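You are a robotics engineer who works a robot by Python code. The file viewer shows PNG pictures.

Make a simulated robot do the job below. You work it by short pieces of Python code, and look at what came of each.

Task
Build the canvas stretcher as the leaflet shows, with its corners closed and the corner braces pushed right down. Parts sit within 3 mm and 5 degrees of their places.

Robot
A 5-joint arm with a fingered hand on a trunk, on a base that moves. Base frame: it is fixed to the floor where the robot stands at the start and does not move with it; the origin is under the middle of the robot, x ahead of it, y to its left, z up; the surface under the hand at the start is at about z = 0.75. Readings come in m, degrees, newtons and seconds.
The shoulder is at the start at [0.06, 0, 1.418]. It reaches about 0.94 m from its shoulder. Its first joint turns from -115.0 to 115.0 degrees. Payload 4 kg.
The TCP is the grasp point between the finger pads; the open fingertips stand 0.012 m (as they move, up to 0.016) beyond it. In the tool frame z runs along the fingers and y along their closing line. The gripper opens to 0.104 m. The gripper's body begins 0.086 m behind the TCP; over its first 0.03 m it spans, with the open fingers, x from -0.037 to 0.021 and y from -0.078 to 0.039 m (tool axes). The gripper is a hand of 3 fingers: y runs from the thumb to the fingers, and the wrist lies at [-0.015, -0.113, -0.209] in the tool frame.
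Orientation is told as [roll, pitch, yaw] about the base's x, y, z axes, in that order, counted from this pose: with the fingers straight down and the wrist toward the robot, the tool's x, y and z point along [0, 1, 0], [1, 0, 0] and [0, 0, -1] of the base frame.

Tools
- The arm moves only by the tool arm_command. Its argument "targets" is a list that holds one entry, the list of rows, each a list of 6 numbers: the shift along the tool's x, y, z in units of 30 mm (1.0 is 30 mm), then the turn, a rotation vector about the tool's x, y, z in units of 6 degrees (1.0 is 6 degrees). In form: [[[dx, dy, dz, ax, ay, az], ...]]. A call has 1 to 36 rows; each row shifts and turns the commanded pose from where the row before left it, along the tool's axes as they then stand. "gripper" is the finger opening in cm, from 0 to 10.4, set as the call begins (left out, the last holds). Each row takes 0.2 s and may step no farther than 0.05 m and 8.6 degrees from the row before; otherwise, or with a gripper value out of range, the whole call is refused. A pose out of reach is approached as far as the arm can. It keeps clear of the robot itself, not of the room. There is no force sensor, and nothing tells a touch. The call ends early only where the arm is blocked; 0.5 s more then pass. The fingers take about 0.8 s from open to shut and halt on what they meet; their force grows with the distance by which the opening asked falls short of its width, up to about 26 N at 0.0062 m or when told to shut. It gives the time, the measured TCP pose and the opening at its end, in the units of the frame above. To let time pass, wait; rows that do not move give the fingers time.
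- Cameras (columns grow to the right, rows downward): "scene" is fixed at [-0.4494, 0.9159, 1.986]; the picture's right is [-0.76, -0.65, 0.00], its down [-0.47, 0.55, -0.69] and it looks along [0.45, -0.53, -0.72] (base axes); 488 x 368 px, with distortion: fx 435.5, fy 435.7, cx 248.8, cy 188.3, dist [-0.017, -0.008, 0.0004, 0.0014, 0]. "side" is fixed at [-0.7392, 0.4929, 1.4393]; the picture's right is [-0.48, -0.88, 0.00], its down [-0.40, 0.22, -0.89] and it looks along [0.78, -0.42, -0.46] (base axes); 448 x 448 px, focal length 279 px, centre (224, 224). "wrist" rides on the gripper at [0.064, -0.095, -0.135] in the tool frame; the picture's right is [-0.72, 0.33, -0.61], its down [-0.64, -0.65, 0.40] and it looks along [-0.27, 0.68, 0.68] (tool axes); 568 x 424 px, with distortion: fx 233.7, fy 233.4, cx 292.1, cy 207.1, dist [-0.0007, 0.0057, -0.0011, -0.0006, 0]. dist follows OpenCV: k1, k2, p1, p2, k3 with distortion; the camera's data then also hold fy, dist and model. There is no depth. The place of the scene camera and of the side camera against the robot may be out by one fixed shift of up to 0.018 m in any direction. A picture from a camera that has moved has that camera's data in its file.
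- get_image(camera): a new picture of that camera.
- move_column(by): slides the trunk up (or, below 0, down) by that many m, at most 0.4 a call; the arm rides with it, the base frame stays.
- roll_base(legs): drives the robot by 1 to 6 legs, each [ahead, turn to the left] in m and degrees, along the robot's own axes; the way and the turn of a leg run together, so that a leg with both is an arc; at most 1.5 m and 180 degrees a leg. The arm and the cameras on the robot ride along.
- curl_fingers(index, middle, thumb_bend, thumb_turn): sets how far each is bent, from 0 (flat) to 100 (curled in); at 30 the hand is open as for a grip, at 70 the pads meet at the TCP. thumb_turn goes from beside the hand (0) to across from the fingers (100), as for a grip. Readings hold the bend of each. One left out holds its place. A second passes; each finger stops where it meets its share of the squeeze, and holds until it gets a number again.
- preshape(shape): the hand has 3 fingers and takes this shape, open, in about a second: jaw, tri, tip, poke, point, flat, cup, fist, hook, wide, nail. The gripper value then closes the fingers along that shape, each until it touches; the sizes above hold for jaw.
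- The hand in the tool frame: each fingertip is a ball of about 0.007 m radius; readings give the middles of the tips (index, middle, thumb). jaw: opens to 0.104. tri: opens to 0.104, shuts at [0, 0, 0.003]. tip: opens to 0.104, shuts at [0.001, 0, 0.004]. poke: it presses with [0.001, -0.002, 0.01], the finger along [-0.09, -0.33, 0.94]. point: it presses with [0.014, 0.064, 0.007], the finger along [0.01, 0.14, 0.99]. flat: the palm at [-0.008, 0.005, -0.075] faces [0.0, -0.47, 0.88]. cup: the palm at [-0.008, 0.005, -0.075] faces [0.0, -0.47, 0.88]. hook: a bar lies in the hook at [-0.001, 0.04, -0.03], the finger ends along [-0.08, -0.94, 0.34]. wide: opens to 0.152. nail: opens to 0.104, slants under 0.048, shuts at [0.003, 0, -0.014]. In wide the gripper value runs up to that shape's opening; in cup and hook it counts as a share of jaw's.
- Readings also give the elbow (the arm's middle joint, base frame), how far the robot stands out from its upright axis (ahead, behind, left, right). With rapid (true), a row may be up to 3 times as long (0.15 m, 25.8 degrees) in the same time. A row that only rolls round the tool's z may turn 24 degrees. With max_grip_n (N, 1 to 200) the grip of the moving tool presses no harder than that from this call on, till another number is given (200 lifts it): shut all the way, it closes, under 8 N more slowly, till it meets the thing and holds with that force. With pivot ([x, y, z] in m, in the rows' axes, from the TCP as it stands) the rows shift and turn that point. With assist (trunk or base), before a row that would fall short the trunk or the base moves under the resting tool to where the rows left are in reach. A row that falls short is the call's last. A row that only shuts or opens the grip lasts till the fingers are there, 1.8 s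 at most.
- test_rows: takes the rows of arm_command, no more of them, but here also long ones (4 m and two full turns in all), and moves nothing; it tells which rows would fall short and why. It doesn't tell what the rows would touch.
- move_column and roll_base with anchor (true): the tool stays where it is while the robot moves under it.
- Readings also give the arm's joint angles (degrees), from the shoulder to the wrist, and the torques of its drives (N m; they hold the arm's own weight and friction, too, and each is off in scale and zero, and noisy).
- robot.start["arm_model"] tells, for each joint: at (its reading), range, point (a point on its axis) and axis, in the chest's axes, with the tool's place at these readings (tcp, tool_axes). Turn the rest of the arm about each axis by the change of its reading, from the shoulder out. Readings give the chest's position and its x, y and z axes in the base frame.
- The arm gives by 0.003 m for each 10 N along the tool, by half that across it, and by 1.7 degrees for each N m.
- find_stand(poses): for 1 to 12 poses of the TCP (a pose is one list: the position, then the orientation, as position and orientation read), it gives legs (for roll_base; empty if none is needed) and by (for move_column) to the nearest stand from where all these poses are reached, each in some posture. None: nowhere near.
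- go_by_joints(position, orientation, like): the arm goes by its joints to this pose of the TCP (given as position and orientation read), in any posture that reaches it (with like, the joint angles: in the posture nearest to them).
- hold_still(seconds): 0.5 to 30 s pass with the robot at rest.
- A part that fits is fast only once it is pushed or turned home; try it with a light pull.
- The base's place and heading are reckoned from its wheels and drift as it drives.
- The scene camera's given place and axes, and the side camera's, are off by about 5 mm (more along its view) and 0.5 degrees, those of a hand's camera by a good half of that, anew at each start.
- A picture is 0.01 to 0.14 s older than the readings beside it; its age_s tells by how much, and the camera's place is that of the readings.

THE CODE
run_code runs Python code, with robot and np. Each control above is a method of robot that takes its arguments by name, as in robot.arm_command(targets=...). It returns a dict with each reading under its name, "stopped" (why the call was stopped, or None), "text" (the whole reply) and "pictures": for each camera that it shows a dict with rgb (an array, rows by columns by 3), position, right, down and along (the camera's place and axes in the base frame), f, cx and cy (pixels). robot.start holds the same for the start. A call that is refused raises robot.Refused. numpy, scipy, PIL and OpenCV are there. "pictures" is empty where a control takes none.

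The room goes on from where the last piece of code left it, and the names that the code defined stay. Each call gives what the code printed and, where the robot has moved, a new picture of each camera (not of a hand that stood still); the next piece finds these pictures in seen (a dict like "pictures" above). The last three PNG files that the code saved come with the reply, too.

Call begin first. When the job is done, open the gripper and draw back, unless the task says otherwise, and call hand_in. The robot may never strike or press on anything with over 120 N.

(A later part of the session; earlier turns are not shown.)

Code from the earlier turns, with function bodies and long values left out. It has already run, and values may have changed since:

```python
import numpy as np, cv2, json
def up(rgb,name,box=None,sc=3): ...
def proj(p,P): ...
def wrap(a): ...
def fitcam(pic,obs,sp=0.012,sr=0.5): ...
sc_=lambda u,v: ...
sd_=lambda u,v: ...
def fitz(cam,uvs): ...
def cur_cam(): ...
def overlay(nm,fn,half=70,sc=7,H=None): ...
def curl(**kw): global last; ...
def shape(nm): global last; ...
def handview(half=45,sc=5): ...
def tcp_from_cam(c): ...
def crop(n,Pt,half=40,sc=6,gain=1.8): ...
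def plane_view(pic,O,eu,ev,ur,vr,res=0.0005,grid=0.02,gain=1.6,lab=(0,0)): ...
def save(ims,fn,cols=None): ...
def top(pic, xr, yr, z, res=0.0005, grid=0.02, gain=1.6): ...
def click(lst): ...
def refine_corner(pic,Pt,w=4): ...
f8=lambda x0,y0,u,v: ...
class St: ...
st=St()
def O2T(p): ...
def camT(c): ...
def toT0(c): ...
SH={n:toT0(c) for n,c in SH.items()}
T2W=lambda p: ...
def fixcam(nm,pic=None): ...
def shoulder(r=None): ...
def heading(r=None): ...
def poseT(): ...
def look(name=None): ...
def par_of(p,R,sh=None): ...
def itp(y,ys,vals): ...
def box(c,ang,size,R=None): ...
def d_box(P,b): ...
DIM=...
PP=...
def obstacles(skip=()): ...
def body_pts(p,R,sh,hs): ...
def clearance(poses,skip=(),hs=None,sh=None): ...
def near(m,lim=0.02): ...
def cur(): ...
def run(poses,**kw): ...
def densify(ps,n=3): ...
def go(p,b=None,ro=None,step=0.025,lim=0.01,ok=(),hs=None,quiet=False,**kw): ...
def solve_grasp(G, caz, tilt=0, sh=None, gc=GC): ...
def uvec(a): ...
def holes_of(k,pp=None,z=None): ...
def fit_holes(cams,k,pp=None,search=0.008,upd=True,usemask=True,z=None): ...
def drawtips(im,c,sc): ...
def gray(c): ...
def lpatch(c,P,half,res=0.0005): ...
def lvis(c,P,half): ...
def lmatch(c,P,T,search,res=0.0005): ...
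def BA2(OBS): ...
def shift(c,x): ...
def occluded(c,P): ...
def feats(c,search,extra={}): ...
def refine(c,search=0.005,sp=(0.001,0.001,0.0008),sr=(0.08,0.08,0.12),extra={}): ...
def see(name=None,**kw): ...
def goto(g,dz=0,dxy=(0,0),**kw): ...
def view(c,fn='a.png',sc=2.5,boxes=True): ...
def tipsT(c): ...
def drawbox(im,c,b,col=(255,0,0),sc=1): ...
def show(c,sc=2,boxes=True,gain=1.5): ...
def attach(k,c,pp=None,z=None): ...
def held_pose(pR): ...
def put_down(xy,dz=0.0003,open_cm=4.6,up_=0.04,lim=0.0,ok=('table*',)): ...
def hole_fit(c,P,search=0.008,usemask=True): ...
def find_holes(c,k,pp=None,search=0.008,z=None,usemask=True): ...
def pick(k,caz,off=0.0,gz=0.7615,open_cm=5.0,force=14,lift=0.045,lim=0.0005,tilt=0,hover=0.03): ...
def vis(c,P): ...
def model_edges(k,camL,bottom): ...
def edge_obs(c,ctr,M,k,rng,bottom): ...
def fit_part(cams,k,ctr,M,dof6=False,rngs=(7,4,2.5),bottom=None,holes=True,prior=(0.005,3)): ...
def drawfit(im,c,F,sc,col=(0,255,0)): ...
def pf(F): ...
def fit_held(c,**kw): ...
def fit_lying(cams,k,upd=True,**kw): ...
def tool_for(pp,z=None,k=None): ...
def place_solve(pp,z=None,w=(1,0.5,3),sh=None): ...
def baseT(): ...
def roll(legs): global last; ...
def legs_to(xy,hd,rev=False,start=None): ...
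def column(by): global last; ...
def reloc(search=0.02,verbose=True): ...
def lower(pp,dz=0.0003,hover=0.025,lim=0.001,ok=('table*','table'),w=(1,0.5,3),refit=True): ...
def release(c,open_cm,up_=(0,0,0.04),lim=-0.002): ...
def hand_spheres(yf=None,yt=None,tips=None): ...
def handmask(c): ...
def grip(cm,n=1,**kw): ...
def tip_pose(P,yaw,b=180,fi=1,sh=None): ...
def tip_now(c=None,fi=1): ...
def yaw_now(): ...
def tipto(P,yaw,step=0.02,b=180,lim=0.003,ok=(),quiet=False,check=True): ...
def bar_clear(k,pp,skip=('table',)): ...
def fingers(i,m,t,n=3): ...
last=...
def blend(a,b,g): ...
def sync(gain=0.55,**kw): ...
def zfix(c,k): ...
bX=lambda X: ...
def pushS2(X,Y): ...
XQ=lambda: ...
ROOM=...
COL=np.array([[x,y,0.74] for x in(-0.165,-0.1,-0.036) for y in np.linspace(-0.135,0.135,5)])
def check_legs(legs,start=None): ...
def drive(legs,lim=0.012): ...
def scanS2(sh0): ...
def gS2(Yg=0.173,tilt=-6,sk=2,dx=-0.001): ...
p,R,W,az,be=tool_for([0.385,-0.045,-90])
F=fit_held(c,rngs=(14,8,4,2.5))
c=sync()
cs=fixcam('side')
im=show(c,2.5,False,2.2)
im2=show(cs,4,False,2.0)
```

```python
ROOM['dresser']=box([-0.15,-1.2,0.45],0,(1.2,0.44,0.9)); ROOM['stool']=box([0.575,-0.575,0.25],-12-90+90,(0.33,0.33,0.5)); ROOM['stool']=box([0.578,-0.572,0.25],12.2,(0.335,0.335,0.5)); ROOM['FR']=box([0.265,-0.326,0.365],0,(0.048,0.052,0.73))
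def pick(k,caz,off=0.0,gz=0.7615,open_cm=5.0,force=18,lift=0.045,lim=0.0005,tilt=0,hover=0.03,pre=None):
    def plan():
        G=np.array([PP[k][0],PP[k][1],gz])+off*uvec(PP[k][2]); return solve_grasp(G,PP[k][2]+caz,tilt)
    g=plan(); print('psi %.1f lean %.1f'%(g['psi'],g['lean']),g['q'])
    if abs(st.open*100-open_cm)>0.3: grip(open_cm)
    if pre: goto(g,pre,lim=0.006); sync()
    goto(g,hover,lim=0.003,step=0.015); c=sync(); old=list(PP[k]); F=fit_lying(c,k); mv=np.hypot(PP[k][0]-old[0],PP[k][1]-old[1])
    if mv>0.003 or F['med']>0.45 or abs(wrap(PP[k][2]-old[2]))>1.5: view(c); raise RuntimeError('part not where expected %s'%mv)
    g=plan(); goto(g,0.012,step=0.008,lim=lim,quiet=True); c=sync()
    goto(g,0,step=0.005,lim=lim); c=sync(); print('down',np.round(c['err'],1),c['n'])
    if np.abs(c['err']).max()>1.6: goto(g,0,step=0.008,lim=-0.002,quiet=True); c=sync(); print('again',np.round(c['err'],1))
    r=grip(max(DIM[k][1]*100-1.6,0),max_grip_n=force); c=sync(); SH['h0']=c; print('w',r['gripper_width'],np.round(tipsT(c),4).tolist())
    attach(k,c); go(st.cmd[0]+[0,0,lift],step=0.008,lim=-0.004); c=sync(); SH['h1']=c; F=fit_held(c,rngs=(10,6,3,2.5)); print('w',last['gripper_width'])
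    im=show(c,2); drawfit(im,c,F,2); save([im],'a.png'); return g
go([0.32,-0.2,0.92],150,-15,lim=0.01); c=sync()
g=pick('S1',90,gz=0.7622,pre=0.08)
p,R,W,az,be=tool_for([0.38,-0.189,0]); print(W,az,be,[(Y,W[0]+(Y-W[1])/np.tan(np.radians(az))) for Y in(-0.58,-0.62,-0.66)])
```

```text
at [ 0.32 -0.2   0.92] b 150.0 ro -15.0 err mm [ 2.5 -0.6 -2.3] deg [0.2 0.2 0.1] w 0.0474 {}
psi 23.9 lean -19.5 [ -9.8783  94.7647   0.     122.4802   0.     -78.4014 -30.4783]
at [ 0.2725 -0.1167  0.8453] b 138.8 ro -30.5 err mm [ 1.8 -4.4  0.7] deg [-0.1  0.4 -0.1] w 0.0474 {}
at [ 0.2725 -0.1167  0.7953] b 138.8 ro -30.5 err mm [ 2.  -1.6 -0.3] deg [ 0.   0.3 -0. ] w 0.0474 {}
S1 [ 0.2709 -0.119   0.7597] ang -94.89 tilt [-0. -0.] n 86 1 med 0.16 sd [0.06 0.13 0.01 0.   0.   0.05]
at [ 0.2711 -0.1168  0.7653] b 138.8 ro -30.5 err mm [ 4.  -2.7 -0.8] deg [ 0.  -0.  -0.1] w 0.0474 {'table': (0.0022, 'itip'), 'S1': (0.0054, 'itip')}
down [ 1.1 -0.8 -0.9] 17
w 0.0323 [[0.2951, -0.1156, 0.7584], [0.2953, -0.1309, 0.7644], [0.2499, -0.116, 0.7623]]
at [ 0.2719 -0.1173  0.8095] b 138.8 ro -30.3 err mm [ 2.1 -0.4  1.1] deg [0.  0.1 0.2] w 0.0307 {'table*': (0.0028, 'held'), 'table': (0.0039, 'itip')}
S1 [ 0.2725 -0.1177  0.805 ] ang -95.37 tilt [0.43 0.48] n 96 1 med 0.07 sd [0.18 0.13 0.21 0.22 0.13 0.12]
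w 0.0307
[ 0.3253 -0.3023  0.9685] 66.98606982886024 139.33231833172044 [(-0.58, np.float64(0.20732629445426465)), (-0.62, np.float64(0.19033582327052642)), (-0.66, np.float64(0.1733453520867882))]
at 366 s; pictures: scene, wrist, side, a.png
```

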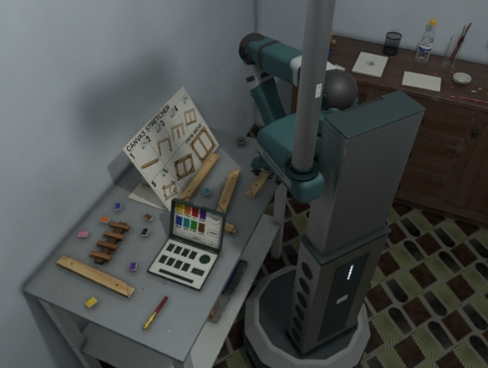

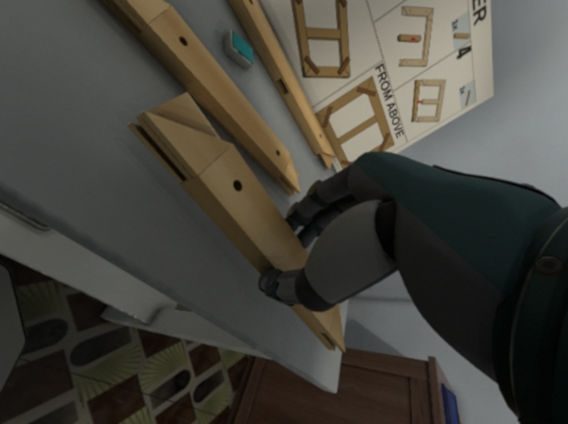

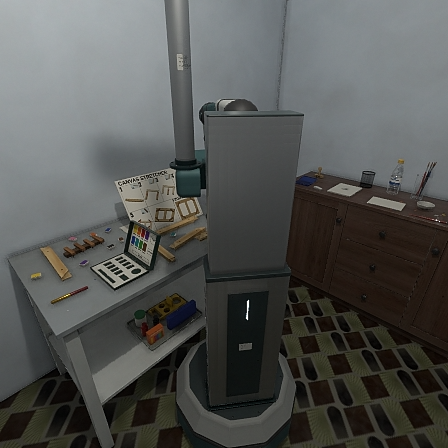

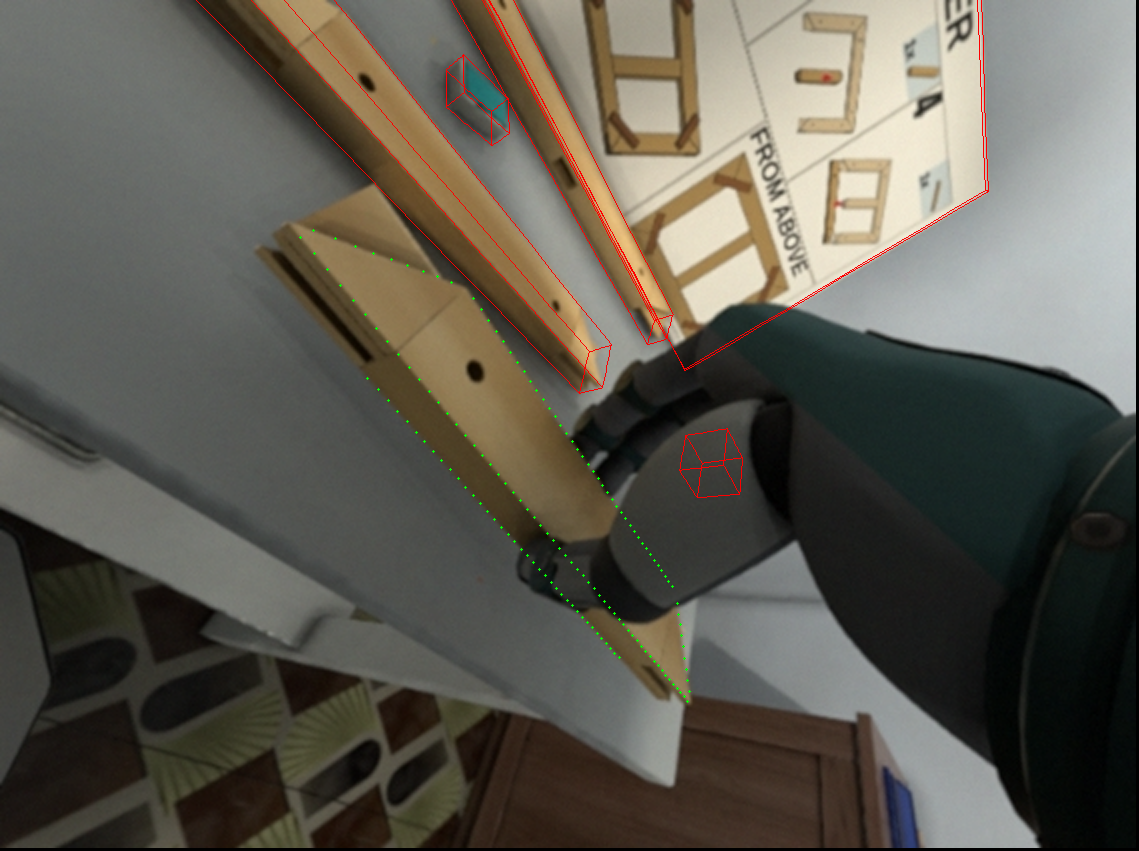

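```python
go([0.33,-0.17,0.90],lim=0.008); go([0.36,-0.24,0.985],lim=0.008); c=sync()
lg=legs_to((-0.14,-0.62),None,True); b,h=baseT(); h2=h+lg[0][1]
lg+=legs_to((0.105,-0.658),25,False,(np.array([-0.14,-0.62]),h2))
m=check_legs(lg); print(m)
drive(lg[:3]); c=see(); view(c,'a.png',2)
```

```text
at [ 0.33 -0.17  0.9 ] b 138.8 ro -30.2 err mm [-0.1 -1.8  1.5] deg [-0.3  0.1  0.1] w 0.0307 {}
at [ 0.36  -0.24   0.985] b 138.8 ro -30.2 err mm [-0.4 -2.4  1.1] deg [-0.1 -0.  -0.3] w 0.0302 {}
({'base-FR': 0.029, 'base-dresser': 0.034, 'base-stool': 0.025}, array([ 0.105, -0.658]), np.float64(25.0))
[[0.0, 118.047], [-0.689, 0.0], [0.0, -88.365]] {'base-FR': 0.029} [-0.14 -0.62] -8.8
BASE STOPPED stopped in leg 2: the robot was blocked (the scanner: something stands in the base's way); the commanded pose is now the measured one
base [-0.041 -0.212] 84.5
Traceback (most recent call last):
  File "code65", line 6, in <module>
    drive(lg[:3]); c=see(); view(c,'a.png',2)
    ~~~~~^^^^^^^^
  File "code56", line 20, in drive
    if last['stopped']: raise RuntimeError('base stopped')
                        ^^^^^^^^^^^^^^^^^^^^^^^^^^^^^^^^^^
RuntimeError: base stopped
at 381 s; pictures: scene, wrist, side
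```

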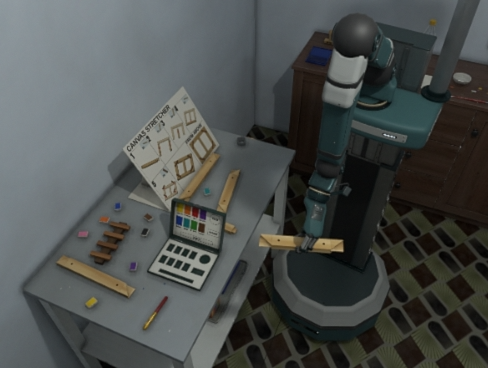

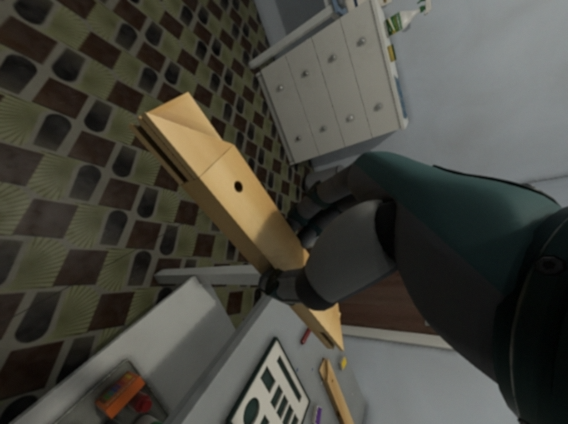

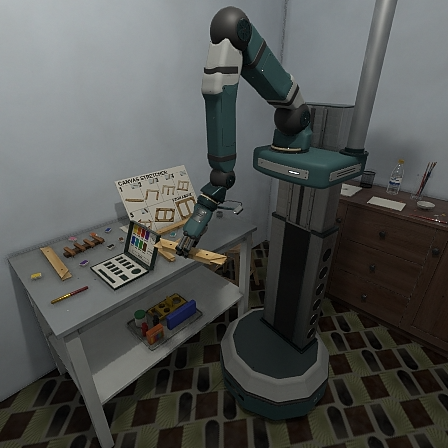

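```python
def drawbase(fn='b.png'):
    b,h=baseT(); ims=[]
    for nm,sc in(('scene',2),('side',1.7)):
        cs=fixcam(nm); im=show(cs,sc,False,1.8)
        for r_,z in((0.286,0.185),(0.22,0.255)):
            P=np.array([[b[0],b[1],z]])+r_*np.array([uvec(a) for a in range(0,360,6)])
            for u,v in (proj(cs,P)+0.5)*sc: cv2.circle(im,(int(u),int(v)),1,(255,0,0),-1)
        for k in('FR','FL'): drawbox(im,cs,ROOM[k],(0,255,0),sc)
        ims.append(im)
    save(ims,fn)
print(baseT()); drawbase('a.png')
roll([(0,-40)]); 
if not last['stopped']: roll([(-0.17,0)])
drawbase()
```

```text
(array([-0.0412, -0.212 ]), np.float64(84.5098722722187))
BASE STOPPED stopped in leg 1: the robot was blocked (the scanner: something stands in the base's way); the commanded pose is now the measured one
base [-0.041 -0.212] 83.7
at 383 s; pictures: scene, wrist, side, a.png, b.png
```

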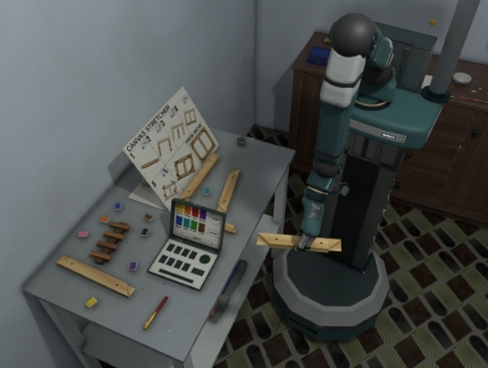

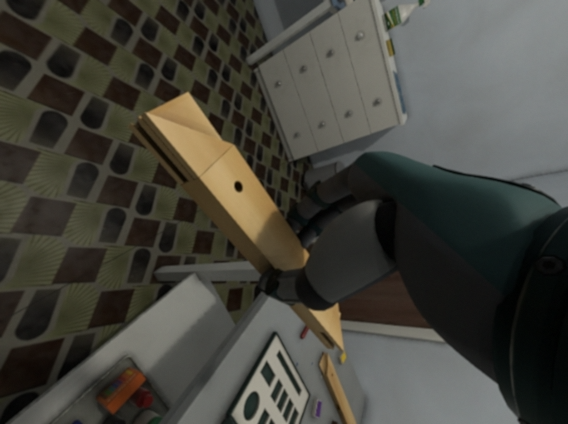

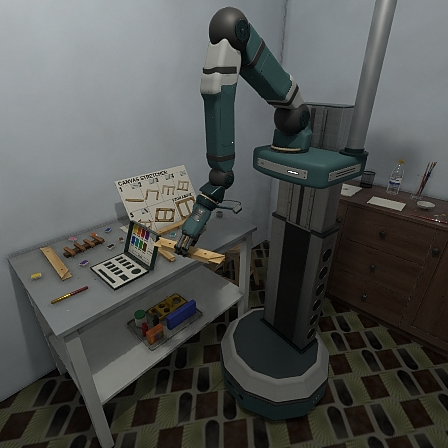

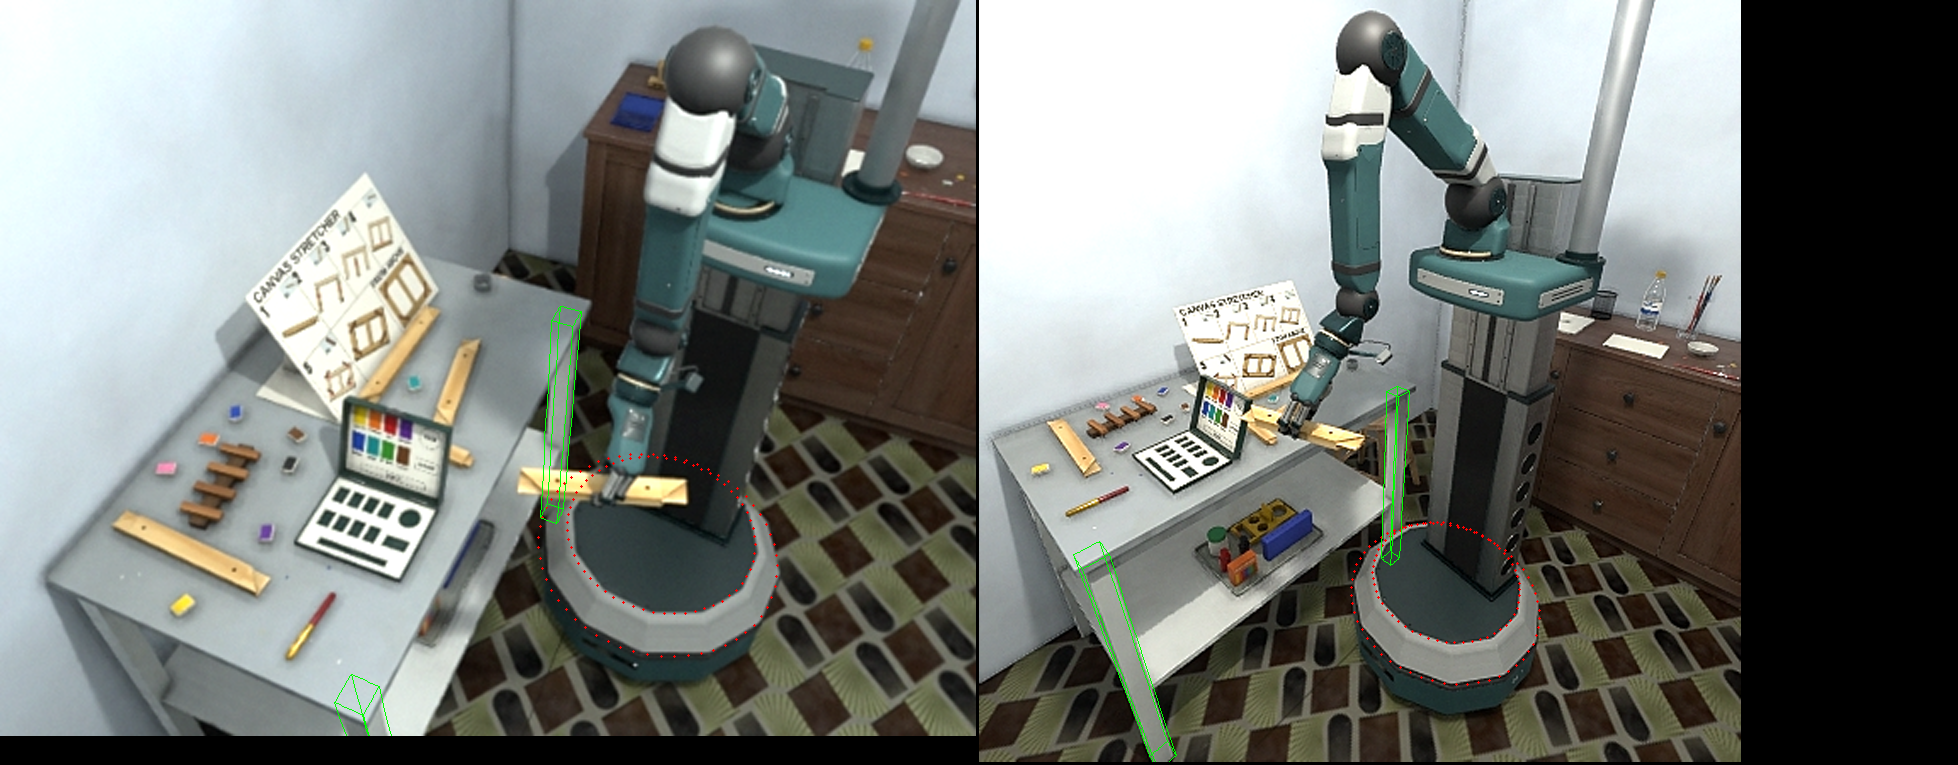

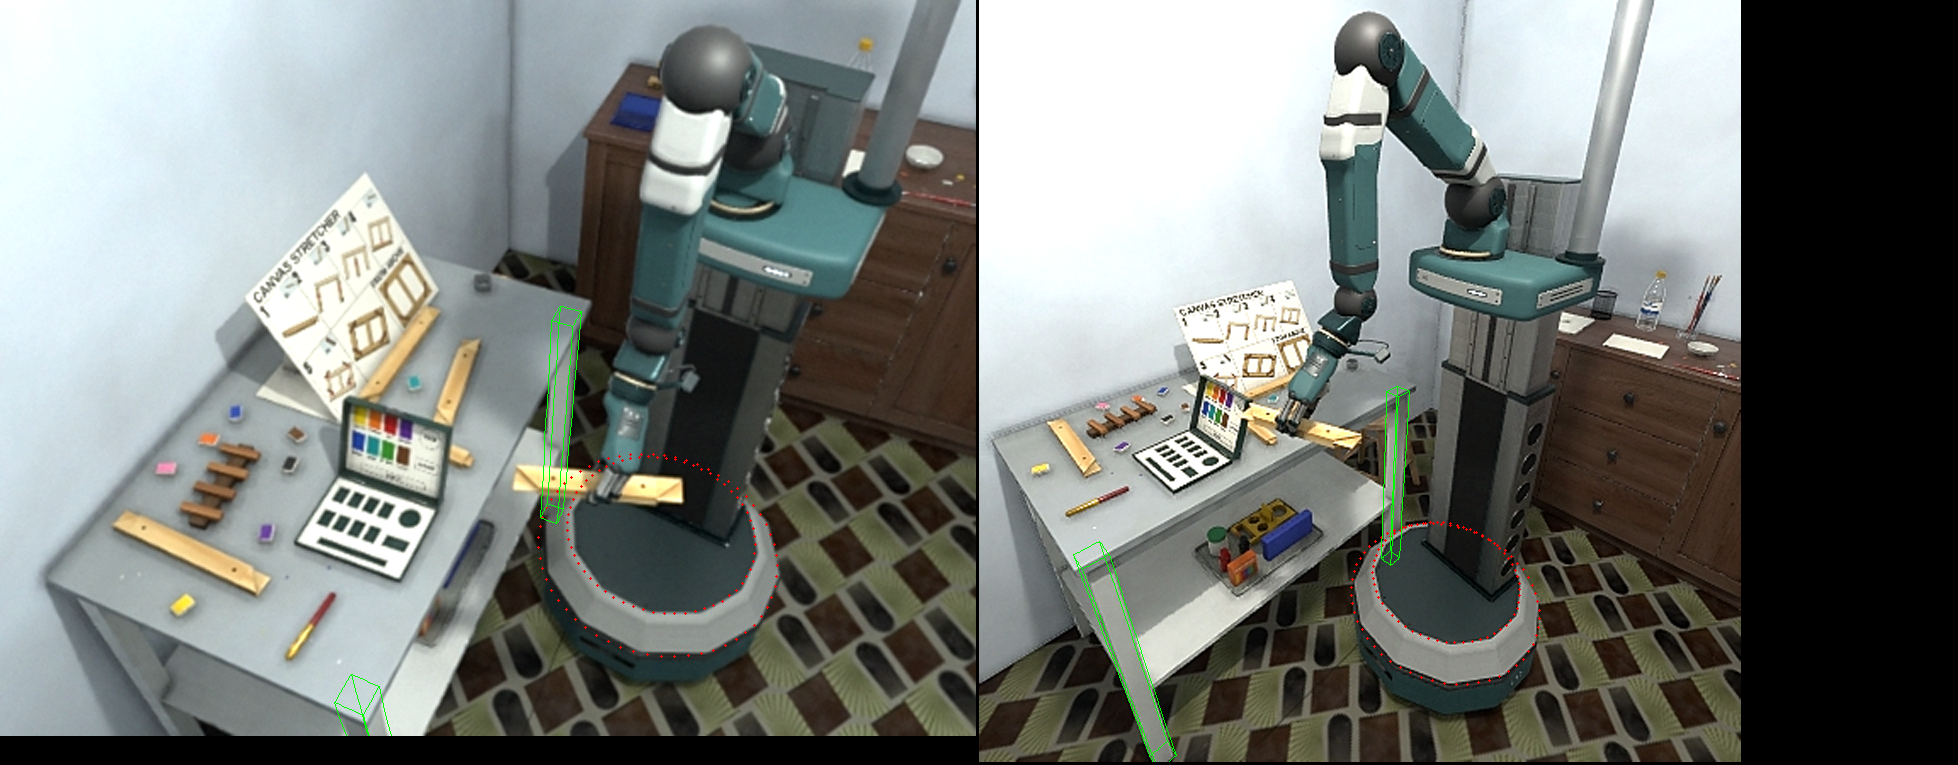

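```python
import inspect
print(baseT(), shoulder())
```

```text
(array([-0.0412, -0.212 ]), np.float64(83.674989973956)) [-0.0345 -0.1524  1.3381]
at 383 s; pictures: none, as the robot has not moved
```

```python
print(check_legs([(0.18,0)]))
print(ROOM)
roll([(0.18,0)])
print(last['text'][:900])
```

```text
({'base-FR': 0.012}, array([-0.021, -0.033]), np.float64(83.7))
{'FL': (array([0.263, 0.586, 0.365]), array([[1., 0., 0.],
       [0., 1., 0.],
       [0., 0., 1.]]), array([0.024, 0.024, 0.365])), 'FR': (array([ 0.265, -0.326,  0.365]), array([[1., 0., 0.],
       [0., 1., 0.],
       [0., 0., 1.]]), array([0.024, 0.026, 0.365])), 'BL': (array([0.785, 0.586, 0.365]), array([[1., 0., 0.],
       [0., 1., 0.],
       [0., 0., 1.]]), array([0.024, 0.024, 0.365])), 'BR': (array([ 0.785, -0.322,  0.365]), array([[1., 0., 0.],
       [0., 1., 0.],
       [0., 0., 1.]]), array([0.024, 0.024, 0.365])), 'wall': (array([1.329, 0.   , 1.   ]), array([[1., 0., 0.],
       [0., 1., 0.],
       [0., 0., 1.]]), array([0.5, 2. , 1.5])), 'dresser': (array([-0.15, -1.2 ,  0.45]), array([[1., 0., 0.],
       [0., 1., 0.],
       [0., 0., 1.]]), array([0.6 , 0.22, 0.45])), 'stool': (array([ 0.578, -0.572,  0.25 ]), array([[ 0.9774, -0.2113,  0.    ],
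       [ 0.2113,  0.9774,  0.    ],
       [ 0.    ,  0.    ,  1.    ]]), array([0.1675, 0.1675, 0.25  ]))}
base [-0.023 -0.032] 83.6
clock: 384.3
position: [-0.1077, 0.438, 0.9887]
orientation: [-19.6, -0.1, 125.5]
gripper_width: 0.0295
shape: jaw
bend: [59.0, 58.0, 59.0, 100.0]
fingertips: [[0.0063, 0.0214, 0.004], [-0.0108, 0.0222, 0.004], [0.0001, -0.0222, 0.0021]]
joint angles: [-0.6, 46.3, 0.0, 136.0, 0.0, -43.5, -30.6]
joint torques: [-0.49, -14.55, -0.63, -1.21, -0.04, -0.88, 0.03]
elbow: [-0.0843, 0.2937, 1.5429]
trunk travel left (down, up): [-0.85, 0.14]
robot x, y, heading: [-0.0181, -0.0347, 100.8]
stands out: [0.538, 0.286, 0.326, 0.326]
chest position: [-0.0163, -0.0341, 1.338]
chest axes: [[-0.1897, 0.9818, 0.0012], [-0.9818, -0.1897, -0.0001], [0.0001, -0.0012, 1.0]]
at 384 s; pictures: scene, wrist, side
```

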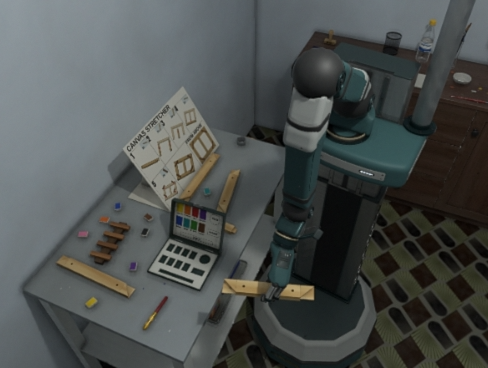

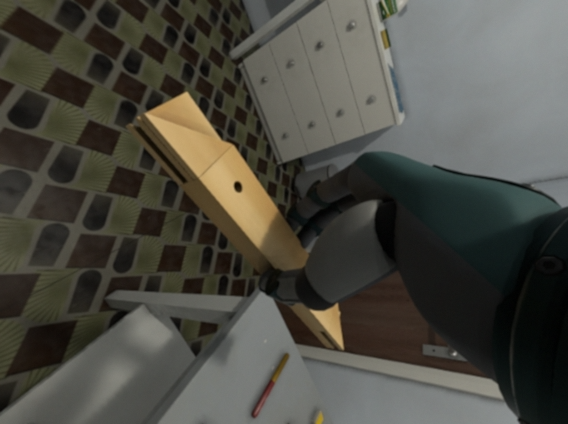

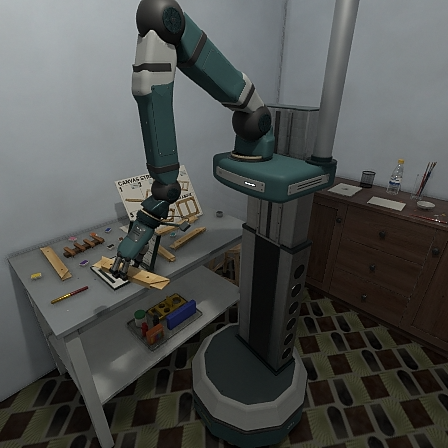

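```python
def goto_base(xy,hd=None,rev=False,lim=0.025):
    lg=legs_to(xy,hd,rev); print('plan',np.round(lg,3).tolist(),check_legs(lg))
    m=check_legs(lg)[0]
    if m and min(m.values())<lim: raise ValueError('too close')
    b,h=baseT(); d=np.array(xy)-b
    if np.linalg.norm(d)>0.004:
        for _ in range(2):
            b,h=baseT(); d=np.array(xy)-b; a=np.degrees(np.arctan2(d[1],d[0]))+(180 if rev else 0)
            if abs(wrap(a-h))>1.2:
                roll([(0,wrap(a-h))])
                if last['stopped']: raise RuntimeError('stopped')
        b,h=baseT(); L=(np.array(xy)-b)@uvec(h)[:2]
        roll([(L,0)])
        if last['stopped']: raise RuntimeError('stopped')
    if hd is not None:
        b,h=baseT()
        if abs(wrap(hd-h))>1.2: roll([(0,wrap(hd-h))])
        if last['stopped']: raise RuntimeError('stopped')
goto_base((-0.14,-0.24),None,True)
print(check_legs(legs_to((-0.14,-0.63),None,True)))
```

```text
plan [[0.0, -23.006], [-0.239, 0.0]] ({}, array([-0.14, -0.24]), np.float64(60.6))
base [-0.022 -0.031] 59.3
base [-0.023 -0.031] 60.7
base [-0.143 -0.243] 61.0
({}, array([-0.14, -0.63]), np.float64(90.5))
at 389 s; pictures: scene, wrist, side
```

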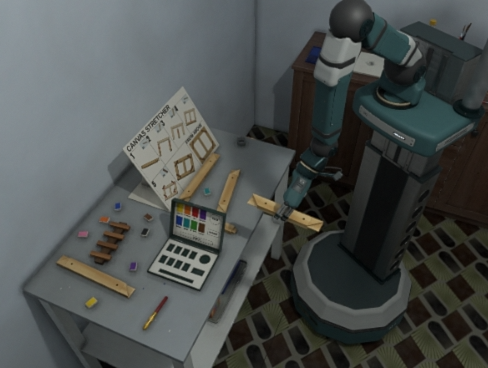

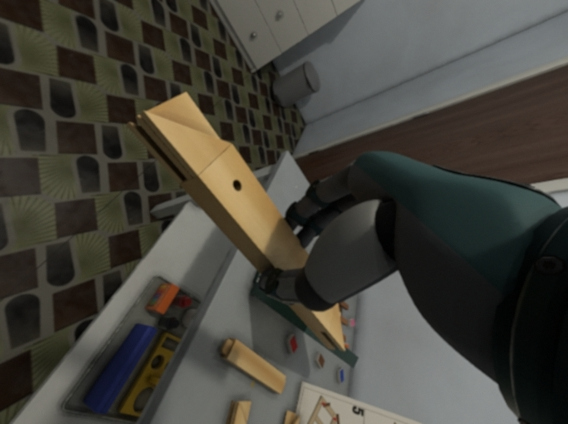

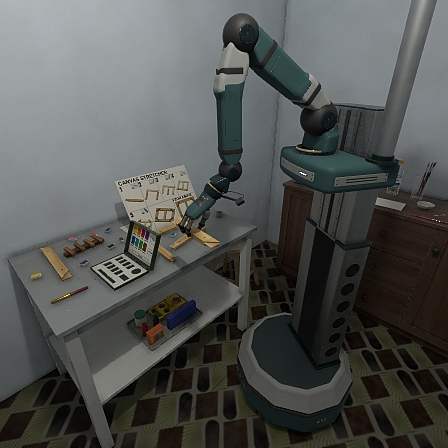

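```python
print([ (k,robot.start[k]) for k in robot.start if 'stand' in k], [(k,last[k]) for k in last if 'stand' in k])
print(np.round(COL,3)[:8], COL.shape)
b,h=baseT(); ims=[]
for nm,sc in(('scene',2),('side',1.7)):
    cs=fixcam(nm); im=show(cs,sc,False,1.8)
    for r_,z in((0.286,0.185),(0.326,0.1),(0.326,1.22)):
        P=np.array([[b[0],b[1],z]])+r_*np.array([uvec(a) for a in range(0,360,6)])
        for u,v in (proj(cs,P)+0.5)*sc: cv2.circle(im,(int(u),int(v)),1,(255,0,0) if r_<0.3 else (255,255,0),-1)
    for k in('FR','dresser','stool'): drawbox(im,cs,ROOM[k],(0,255,0),sc)
    ims.append(im)
save(ims,'b.png')
```

```text
[('stands out', [0.424, 0.286, 0.326, 0.326])] [('stands out', [0.539, 0.286, 0.326, 0.326])]
[[-0.165 -0.135  0.74 ]
 [-0.165 -0.068  0.74 ]
 [-0.165  0.     0.74 ]
 [-0.165  0.068  0.74 ]
 [-0.165  0.135  0.74 ]
 [-0.1   -0.135  0.74 ]
 [-0.1   -0.068  0.74 ]
 [-0.1    0.     0.74 ]] (15, 3)
at 389 s; pictures: b.png
```

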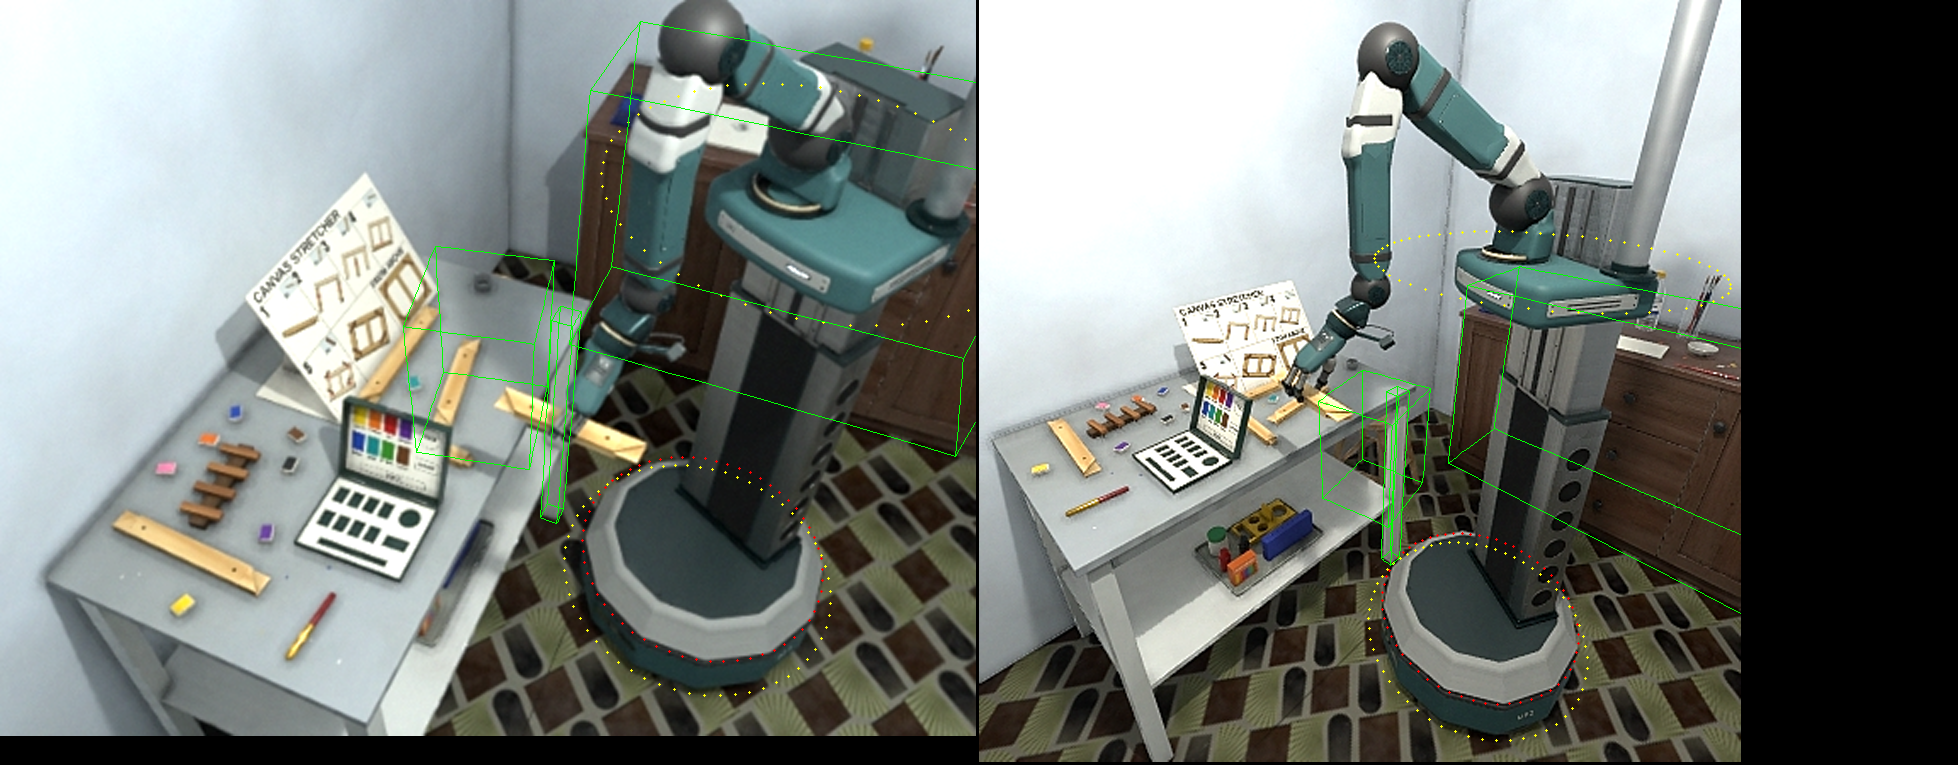

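```python
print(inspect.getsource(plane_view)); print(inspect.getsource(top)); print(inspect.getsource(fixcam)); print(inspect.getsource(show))
b,h=baseT(); ims=[]
for nm in('scene','side'):
    cs=fixcam(nm)
    for z in(0.0,0.08):
        ims.append(top(cs,(-0.6,0.6),(-1.25,0.2),z,0.003,0.1,3.0))
save(ims,'b.png',4)
cs=fixcam('scene'); save([np.clip(up(cs['rgb'][215:350,265:430],6)*2.5,0,255).astype(np.uint8), np.clip(up(fixcam('side')['rgb'][305:440,225:380],6)*2.5,0,255).astype(np.uint8)],'c.png')
```

```text
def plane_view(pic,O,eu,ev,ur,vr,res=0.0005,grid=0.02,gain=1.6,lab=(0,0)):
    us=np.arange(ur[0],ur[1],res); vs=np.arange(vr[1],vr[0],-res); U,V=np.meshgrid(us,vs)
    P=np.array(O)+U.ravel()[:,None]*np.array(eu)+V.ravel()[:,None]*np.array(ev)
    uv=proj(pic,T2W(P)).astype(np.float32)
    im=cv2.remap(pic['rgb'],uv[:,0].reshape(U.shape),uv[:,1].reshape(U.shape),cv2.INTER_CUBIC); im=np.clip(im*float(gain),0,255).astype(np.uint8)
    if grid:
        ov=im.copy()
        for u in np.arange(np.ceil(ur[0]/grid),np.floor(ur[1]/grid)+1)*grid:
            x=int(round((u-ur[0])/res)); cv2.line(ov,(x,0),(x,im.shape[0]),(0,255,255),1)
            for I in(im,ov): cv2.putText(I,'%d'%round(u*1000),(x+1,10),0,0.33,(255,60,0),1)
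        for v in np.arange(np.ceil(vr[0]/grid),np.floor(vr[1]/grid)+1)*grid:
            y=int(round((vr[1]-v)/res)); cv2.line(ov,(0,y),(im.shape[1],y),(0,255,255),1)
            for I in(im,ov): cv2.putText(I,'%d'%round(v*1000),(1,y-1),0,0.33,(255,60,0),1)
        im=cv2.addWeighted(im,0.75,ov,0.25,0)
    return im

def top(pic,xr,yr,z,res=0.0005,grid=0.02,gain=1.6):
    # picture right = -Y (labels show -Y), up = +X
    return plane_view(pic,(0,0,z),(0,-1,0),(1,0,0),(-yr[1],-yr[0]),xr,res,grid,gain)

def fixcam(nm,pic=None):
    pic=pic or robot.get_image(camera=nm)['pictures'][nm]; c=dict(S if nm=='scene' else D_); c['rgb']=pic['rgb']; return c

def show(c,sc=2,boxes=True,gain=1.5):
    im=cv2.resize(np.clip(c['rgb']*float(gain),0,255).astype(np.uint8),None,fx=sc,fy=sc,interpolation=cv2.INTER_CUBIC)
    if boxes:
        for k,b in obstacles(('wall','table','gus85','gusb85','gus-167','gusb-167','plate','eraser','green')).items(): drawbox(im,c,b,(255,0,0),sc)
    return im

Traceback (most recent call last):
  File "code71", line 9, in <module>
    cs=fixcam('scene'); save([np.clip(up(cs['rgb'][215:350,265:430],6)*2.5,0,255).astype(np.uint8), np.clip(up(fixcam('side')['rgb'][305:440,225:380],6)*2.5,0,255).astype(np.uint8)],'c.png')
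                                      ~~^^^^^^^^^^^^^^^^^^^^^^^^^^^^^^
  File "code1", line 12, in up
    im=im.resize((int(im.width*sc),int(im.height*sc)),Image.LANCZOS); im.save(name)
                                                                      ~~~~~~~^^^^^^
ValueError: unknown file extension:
at 389 s; pictures: b.png
```

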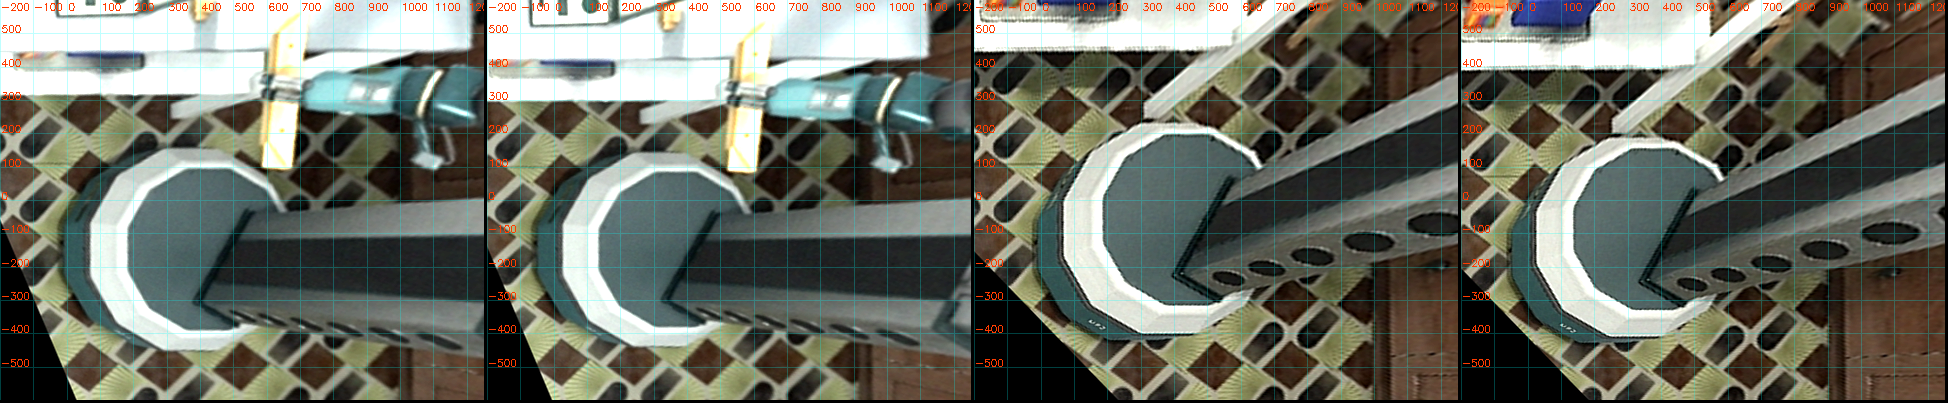

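```python
def zoom(a,sc=5,g=2.0): return np.clip(cv2.resize(a,None,fx=sc,fy=sc,interpolation=cv2.INTER_CUBIC)*float(g),0,255).astype(np.uint8)
cs=fixcam('scene'); cd=fixcam('side')
save([zoom(cs['rgb'][215:350,265:430],6,3), zoom(cd['rgb'][305:440,225:380],6,3)],'c.png')
save([top(cs,(-0.45,0.2),(-0.6,0.1),1.235,0.0012,0.05,1.8),top(cs,(-0.5,0.6),(-1.2,-0.7),0.9,0.0015,0.05,2.5),top(cd,(-0.5,0.6),(-1.2,-0.7),0.9,0.0015,0.05,2.5),top(cd,(-0.5,0.6),(-1.2,-0.7),0.0,0.0015,0.05,3.5)],'b.png',4)
print(baseT())
```

```text
(array([-0.1431, -0.2435]), np.float64(60.96301174288355))
at 389 s; pictures: c.png
```

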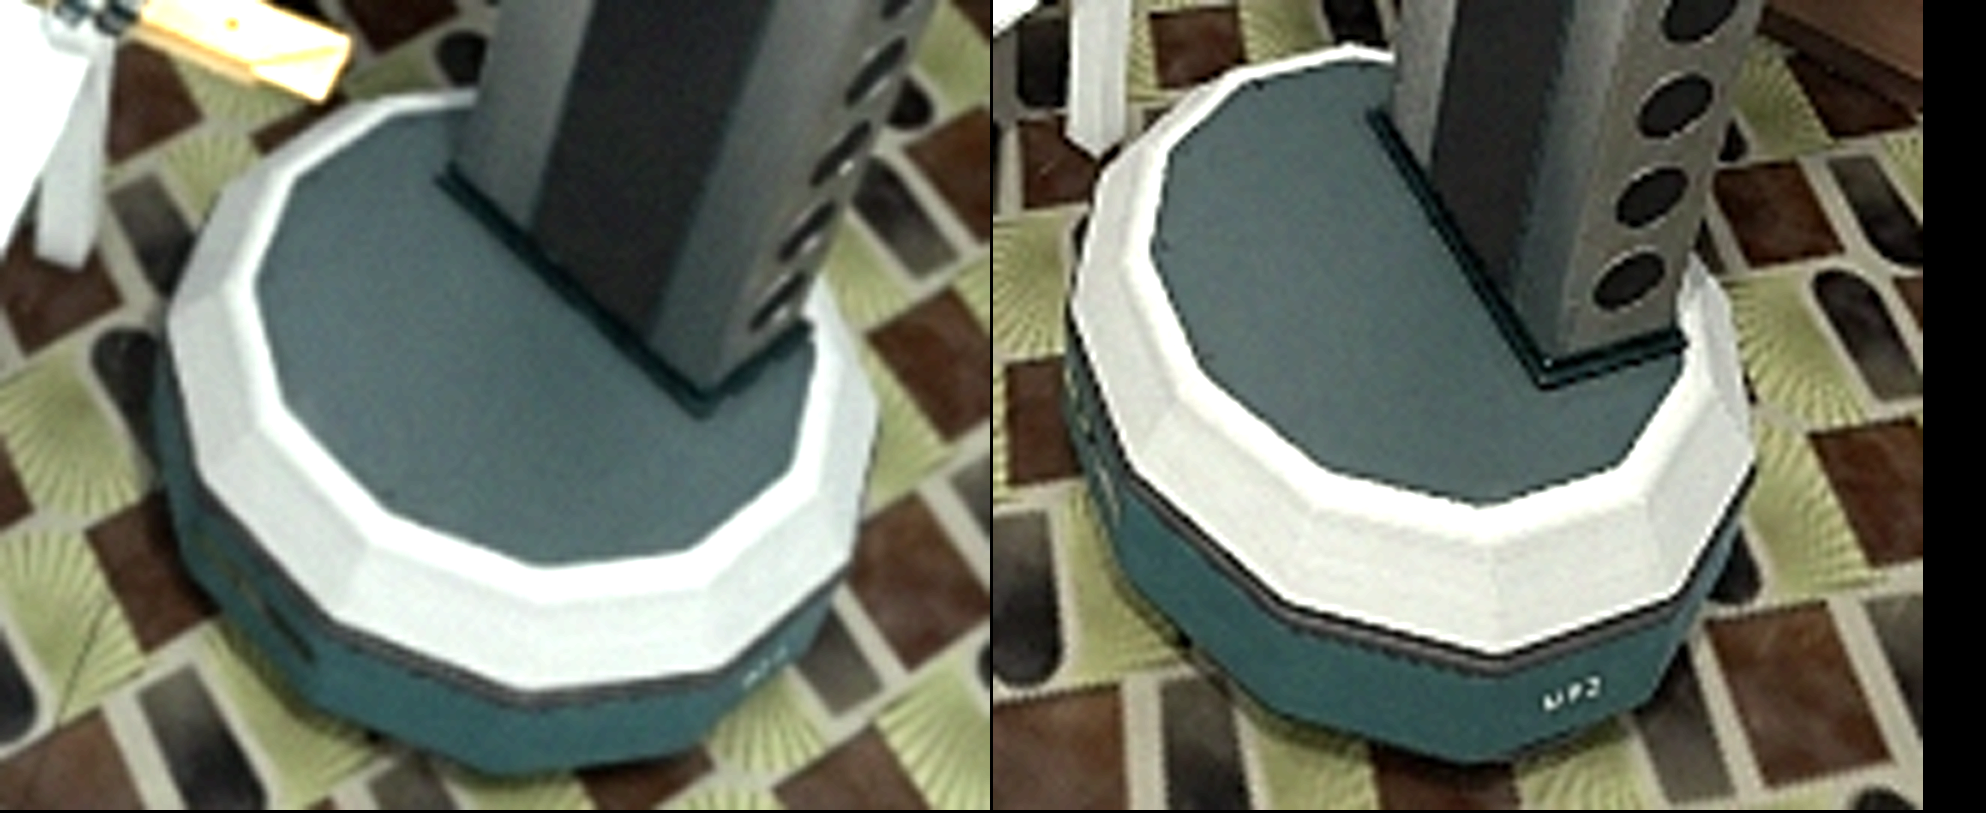

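```python
import os; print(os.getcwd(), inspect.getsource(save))
save([top(cs,(-0.55,0.2),(-0.65,0.15),1.235,0.0014,0.05,1.8),top(cd,(-0.55,0.2),(-0.65,0.15),1.235,0.0014,0.05,1.8),top(cs,(-0.5,0.6),(-1.25,-0.8),0.9,0.002,0.05,2.5),top(cd,(-0.5,0.6),(-1.25,-0.8),0.9,0.002,0.05,2.5),top(cd,(-0.5,0.6),(-1.25,-0.8),0.0,0.002,0.05,3.5)],'d.png',5)
```

```text
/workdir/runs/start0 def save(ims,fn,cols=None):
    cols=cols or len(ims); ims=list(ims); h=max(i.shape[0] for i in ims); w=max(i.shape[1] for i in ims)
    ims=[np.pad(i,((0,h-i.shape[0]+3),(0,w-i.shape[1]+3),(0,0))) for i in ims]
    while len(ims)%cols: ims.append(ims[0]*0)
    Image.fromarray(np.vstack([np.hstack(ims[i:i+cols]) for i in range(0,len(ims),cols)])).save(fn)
at 389 s; pictures: none, as the robot has not moved
```

View /workdir/runs/start0/d.png

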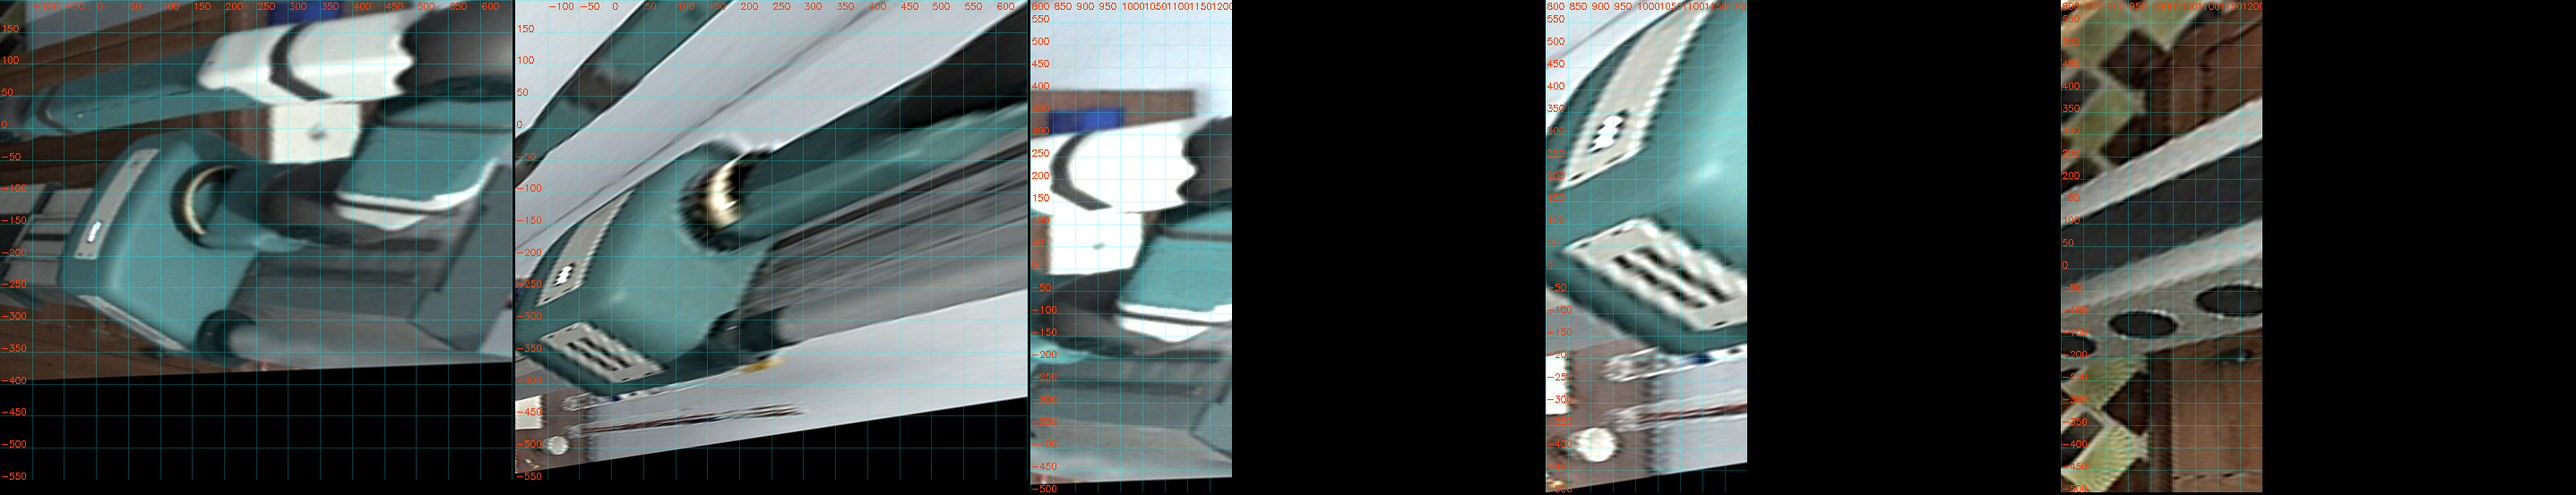

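```python
goto_base((-0.14,-0.63),None,True)
for bx,by,hd in((0.09,-0.645,-5),(0.105,-0.655,-5),(0.105,-0.655,25),(0.12,-0.665,-8)):
    sh=np.array([bx,by,shoulder()[2]])+0.06*uvec(hd)
    g=place_solve((0.36,-0.189,0),sh=sh); print(bx,by,hd,np.round(g['err'],2),round(g['az'],1),g['q'],check_legs(legs_to((bx,by),hd)))
```

```text
plan [[0.0, 29.492], [-0.387, 0.0]] ({}, array([-0.14, -0.63]), np.float64(90.5))
base [-0.141 -0.243] 90.7
base [-0.137 -0.624] 90.6
0.09 -0.645 -5 [-0.64 -0.36 -0.03] 66.3 [ 24.3295  86.0484   0.      93.2771   0.     -39.5402 -30.8315] ({'base-FR': 0.042, 'base-dresser': 0.047, 'base-stool': 0.037}, array([ 0.09 , -0.645]), np.float64(-5.0))
0.105 -0.655 -5 [0.93 0.59 0.06] 68.1 [ 22.5167  86.4133   0.      92.9866   0.     -40.6967 -28.5557] ({'base-FR': 0.044, 'base-dresser': 0.037, 'base-stool': 0.024}, array([ 0.105, -0.655]), np.float64(-5.0))
0.105 -0.655 25 [-0.6  -0.34 -0.03] 66.3 [ 24.2754  85.7336   0.      97.2878   0.     -43.2699 -30.7642] ({'base-FR': 0.044, 'base-dresser': 0.037, 'base-stool': 0.024}, array([ 0.105, -0.655]), np.float64(25.0))
0.12 -0.665 -8 [2.38 1.71 0.16] 69.9 [ 20.6542  86.8302   0.      91.9717   0.     -41.0496 -26.2019] ({'base-FR': 0.048, 'base-dresser': 0.027, 'base-stool': 0.012}, array([ 0.12 , -0.665]), np.float64(-8.0))
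at 394 s; pictures: scene, wrist, side
```

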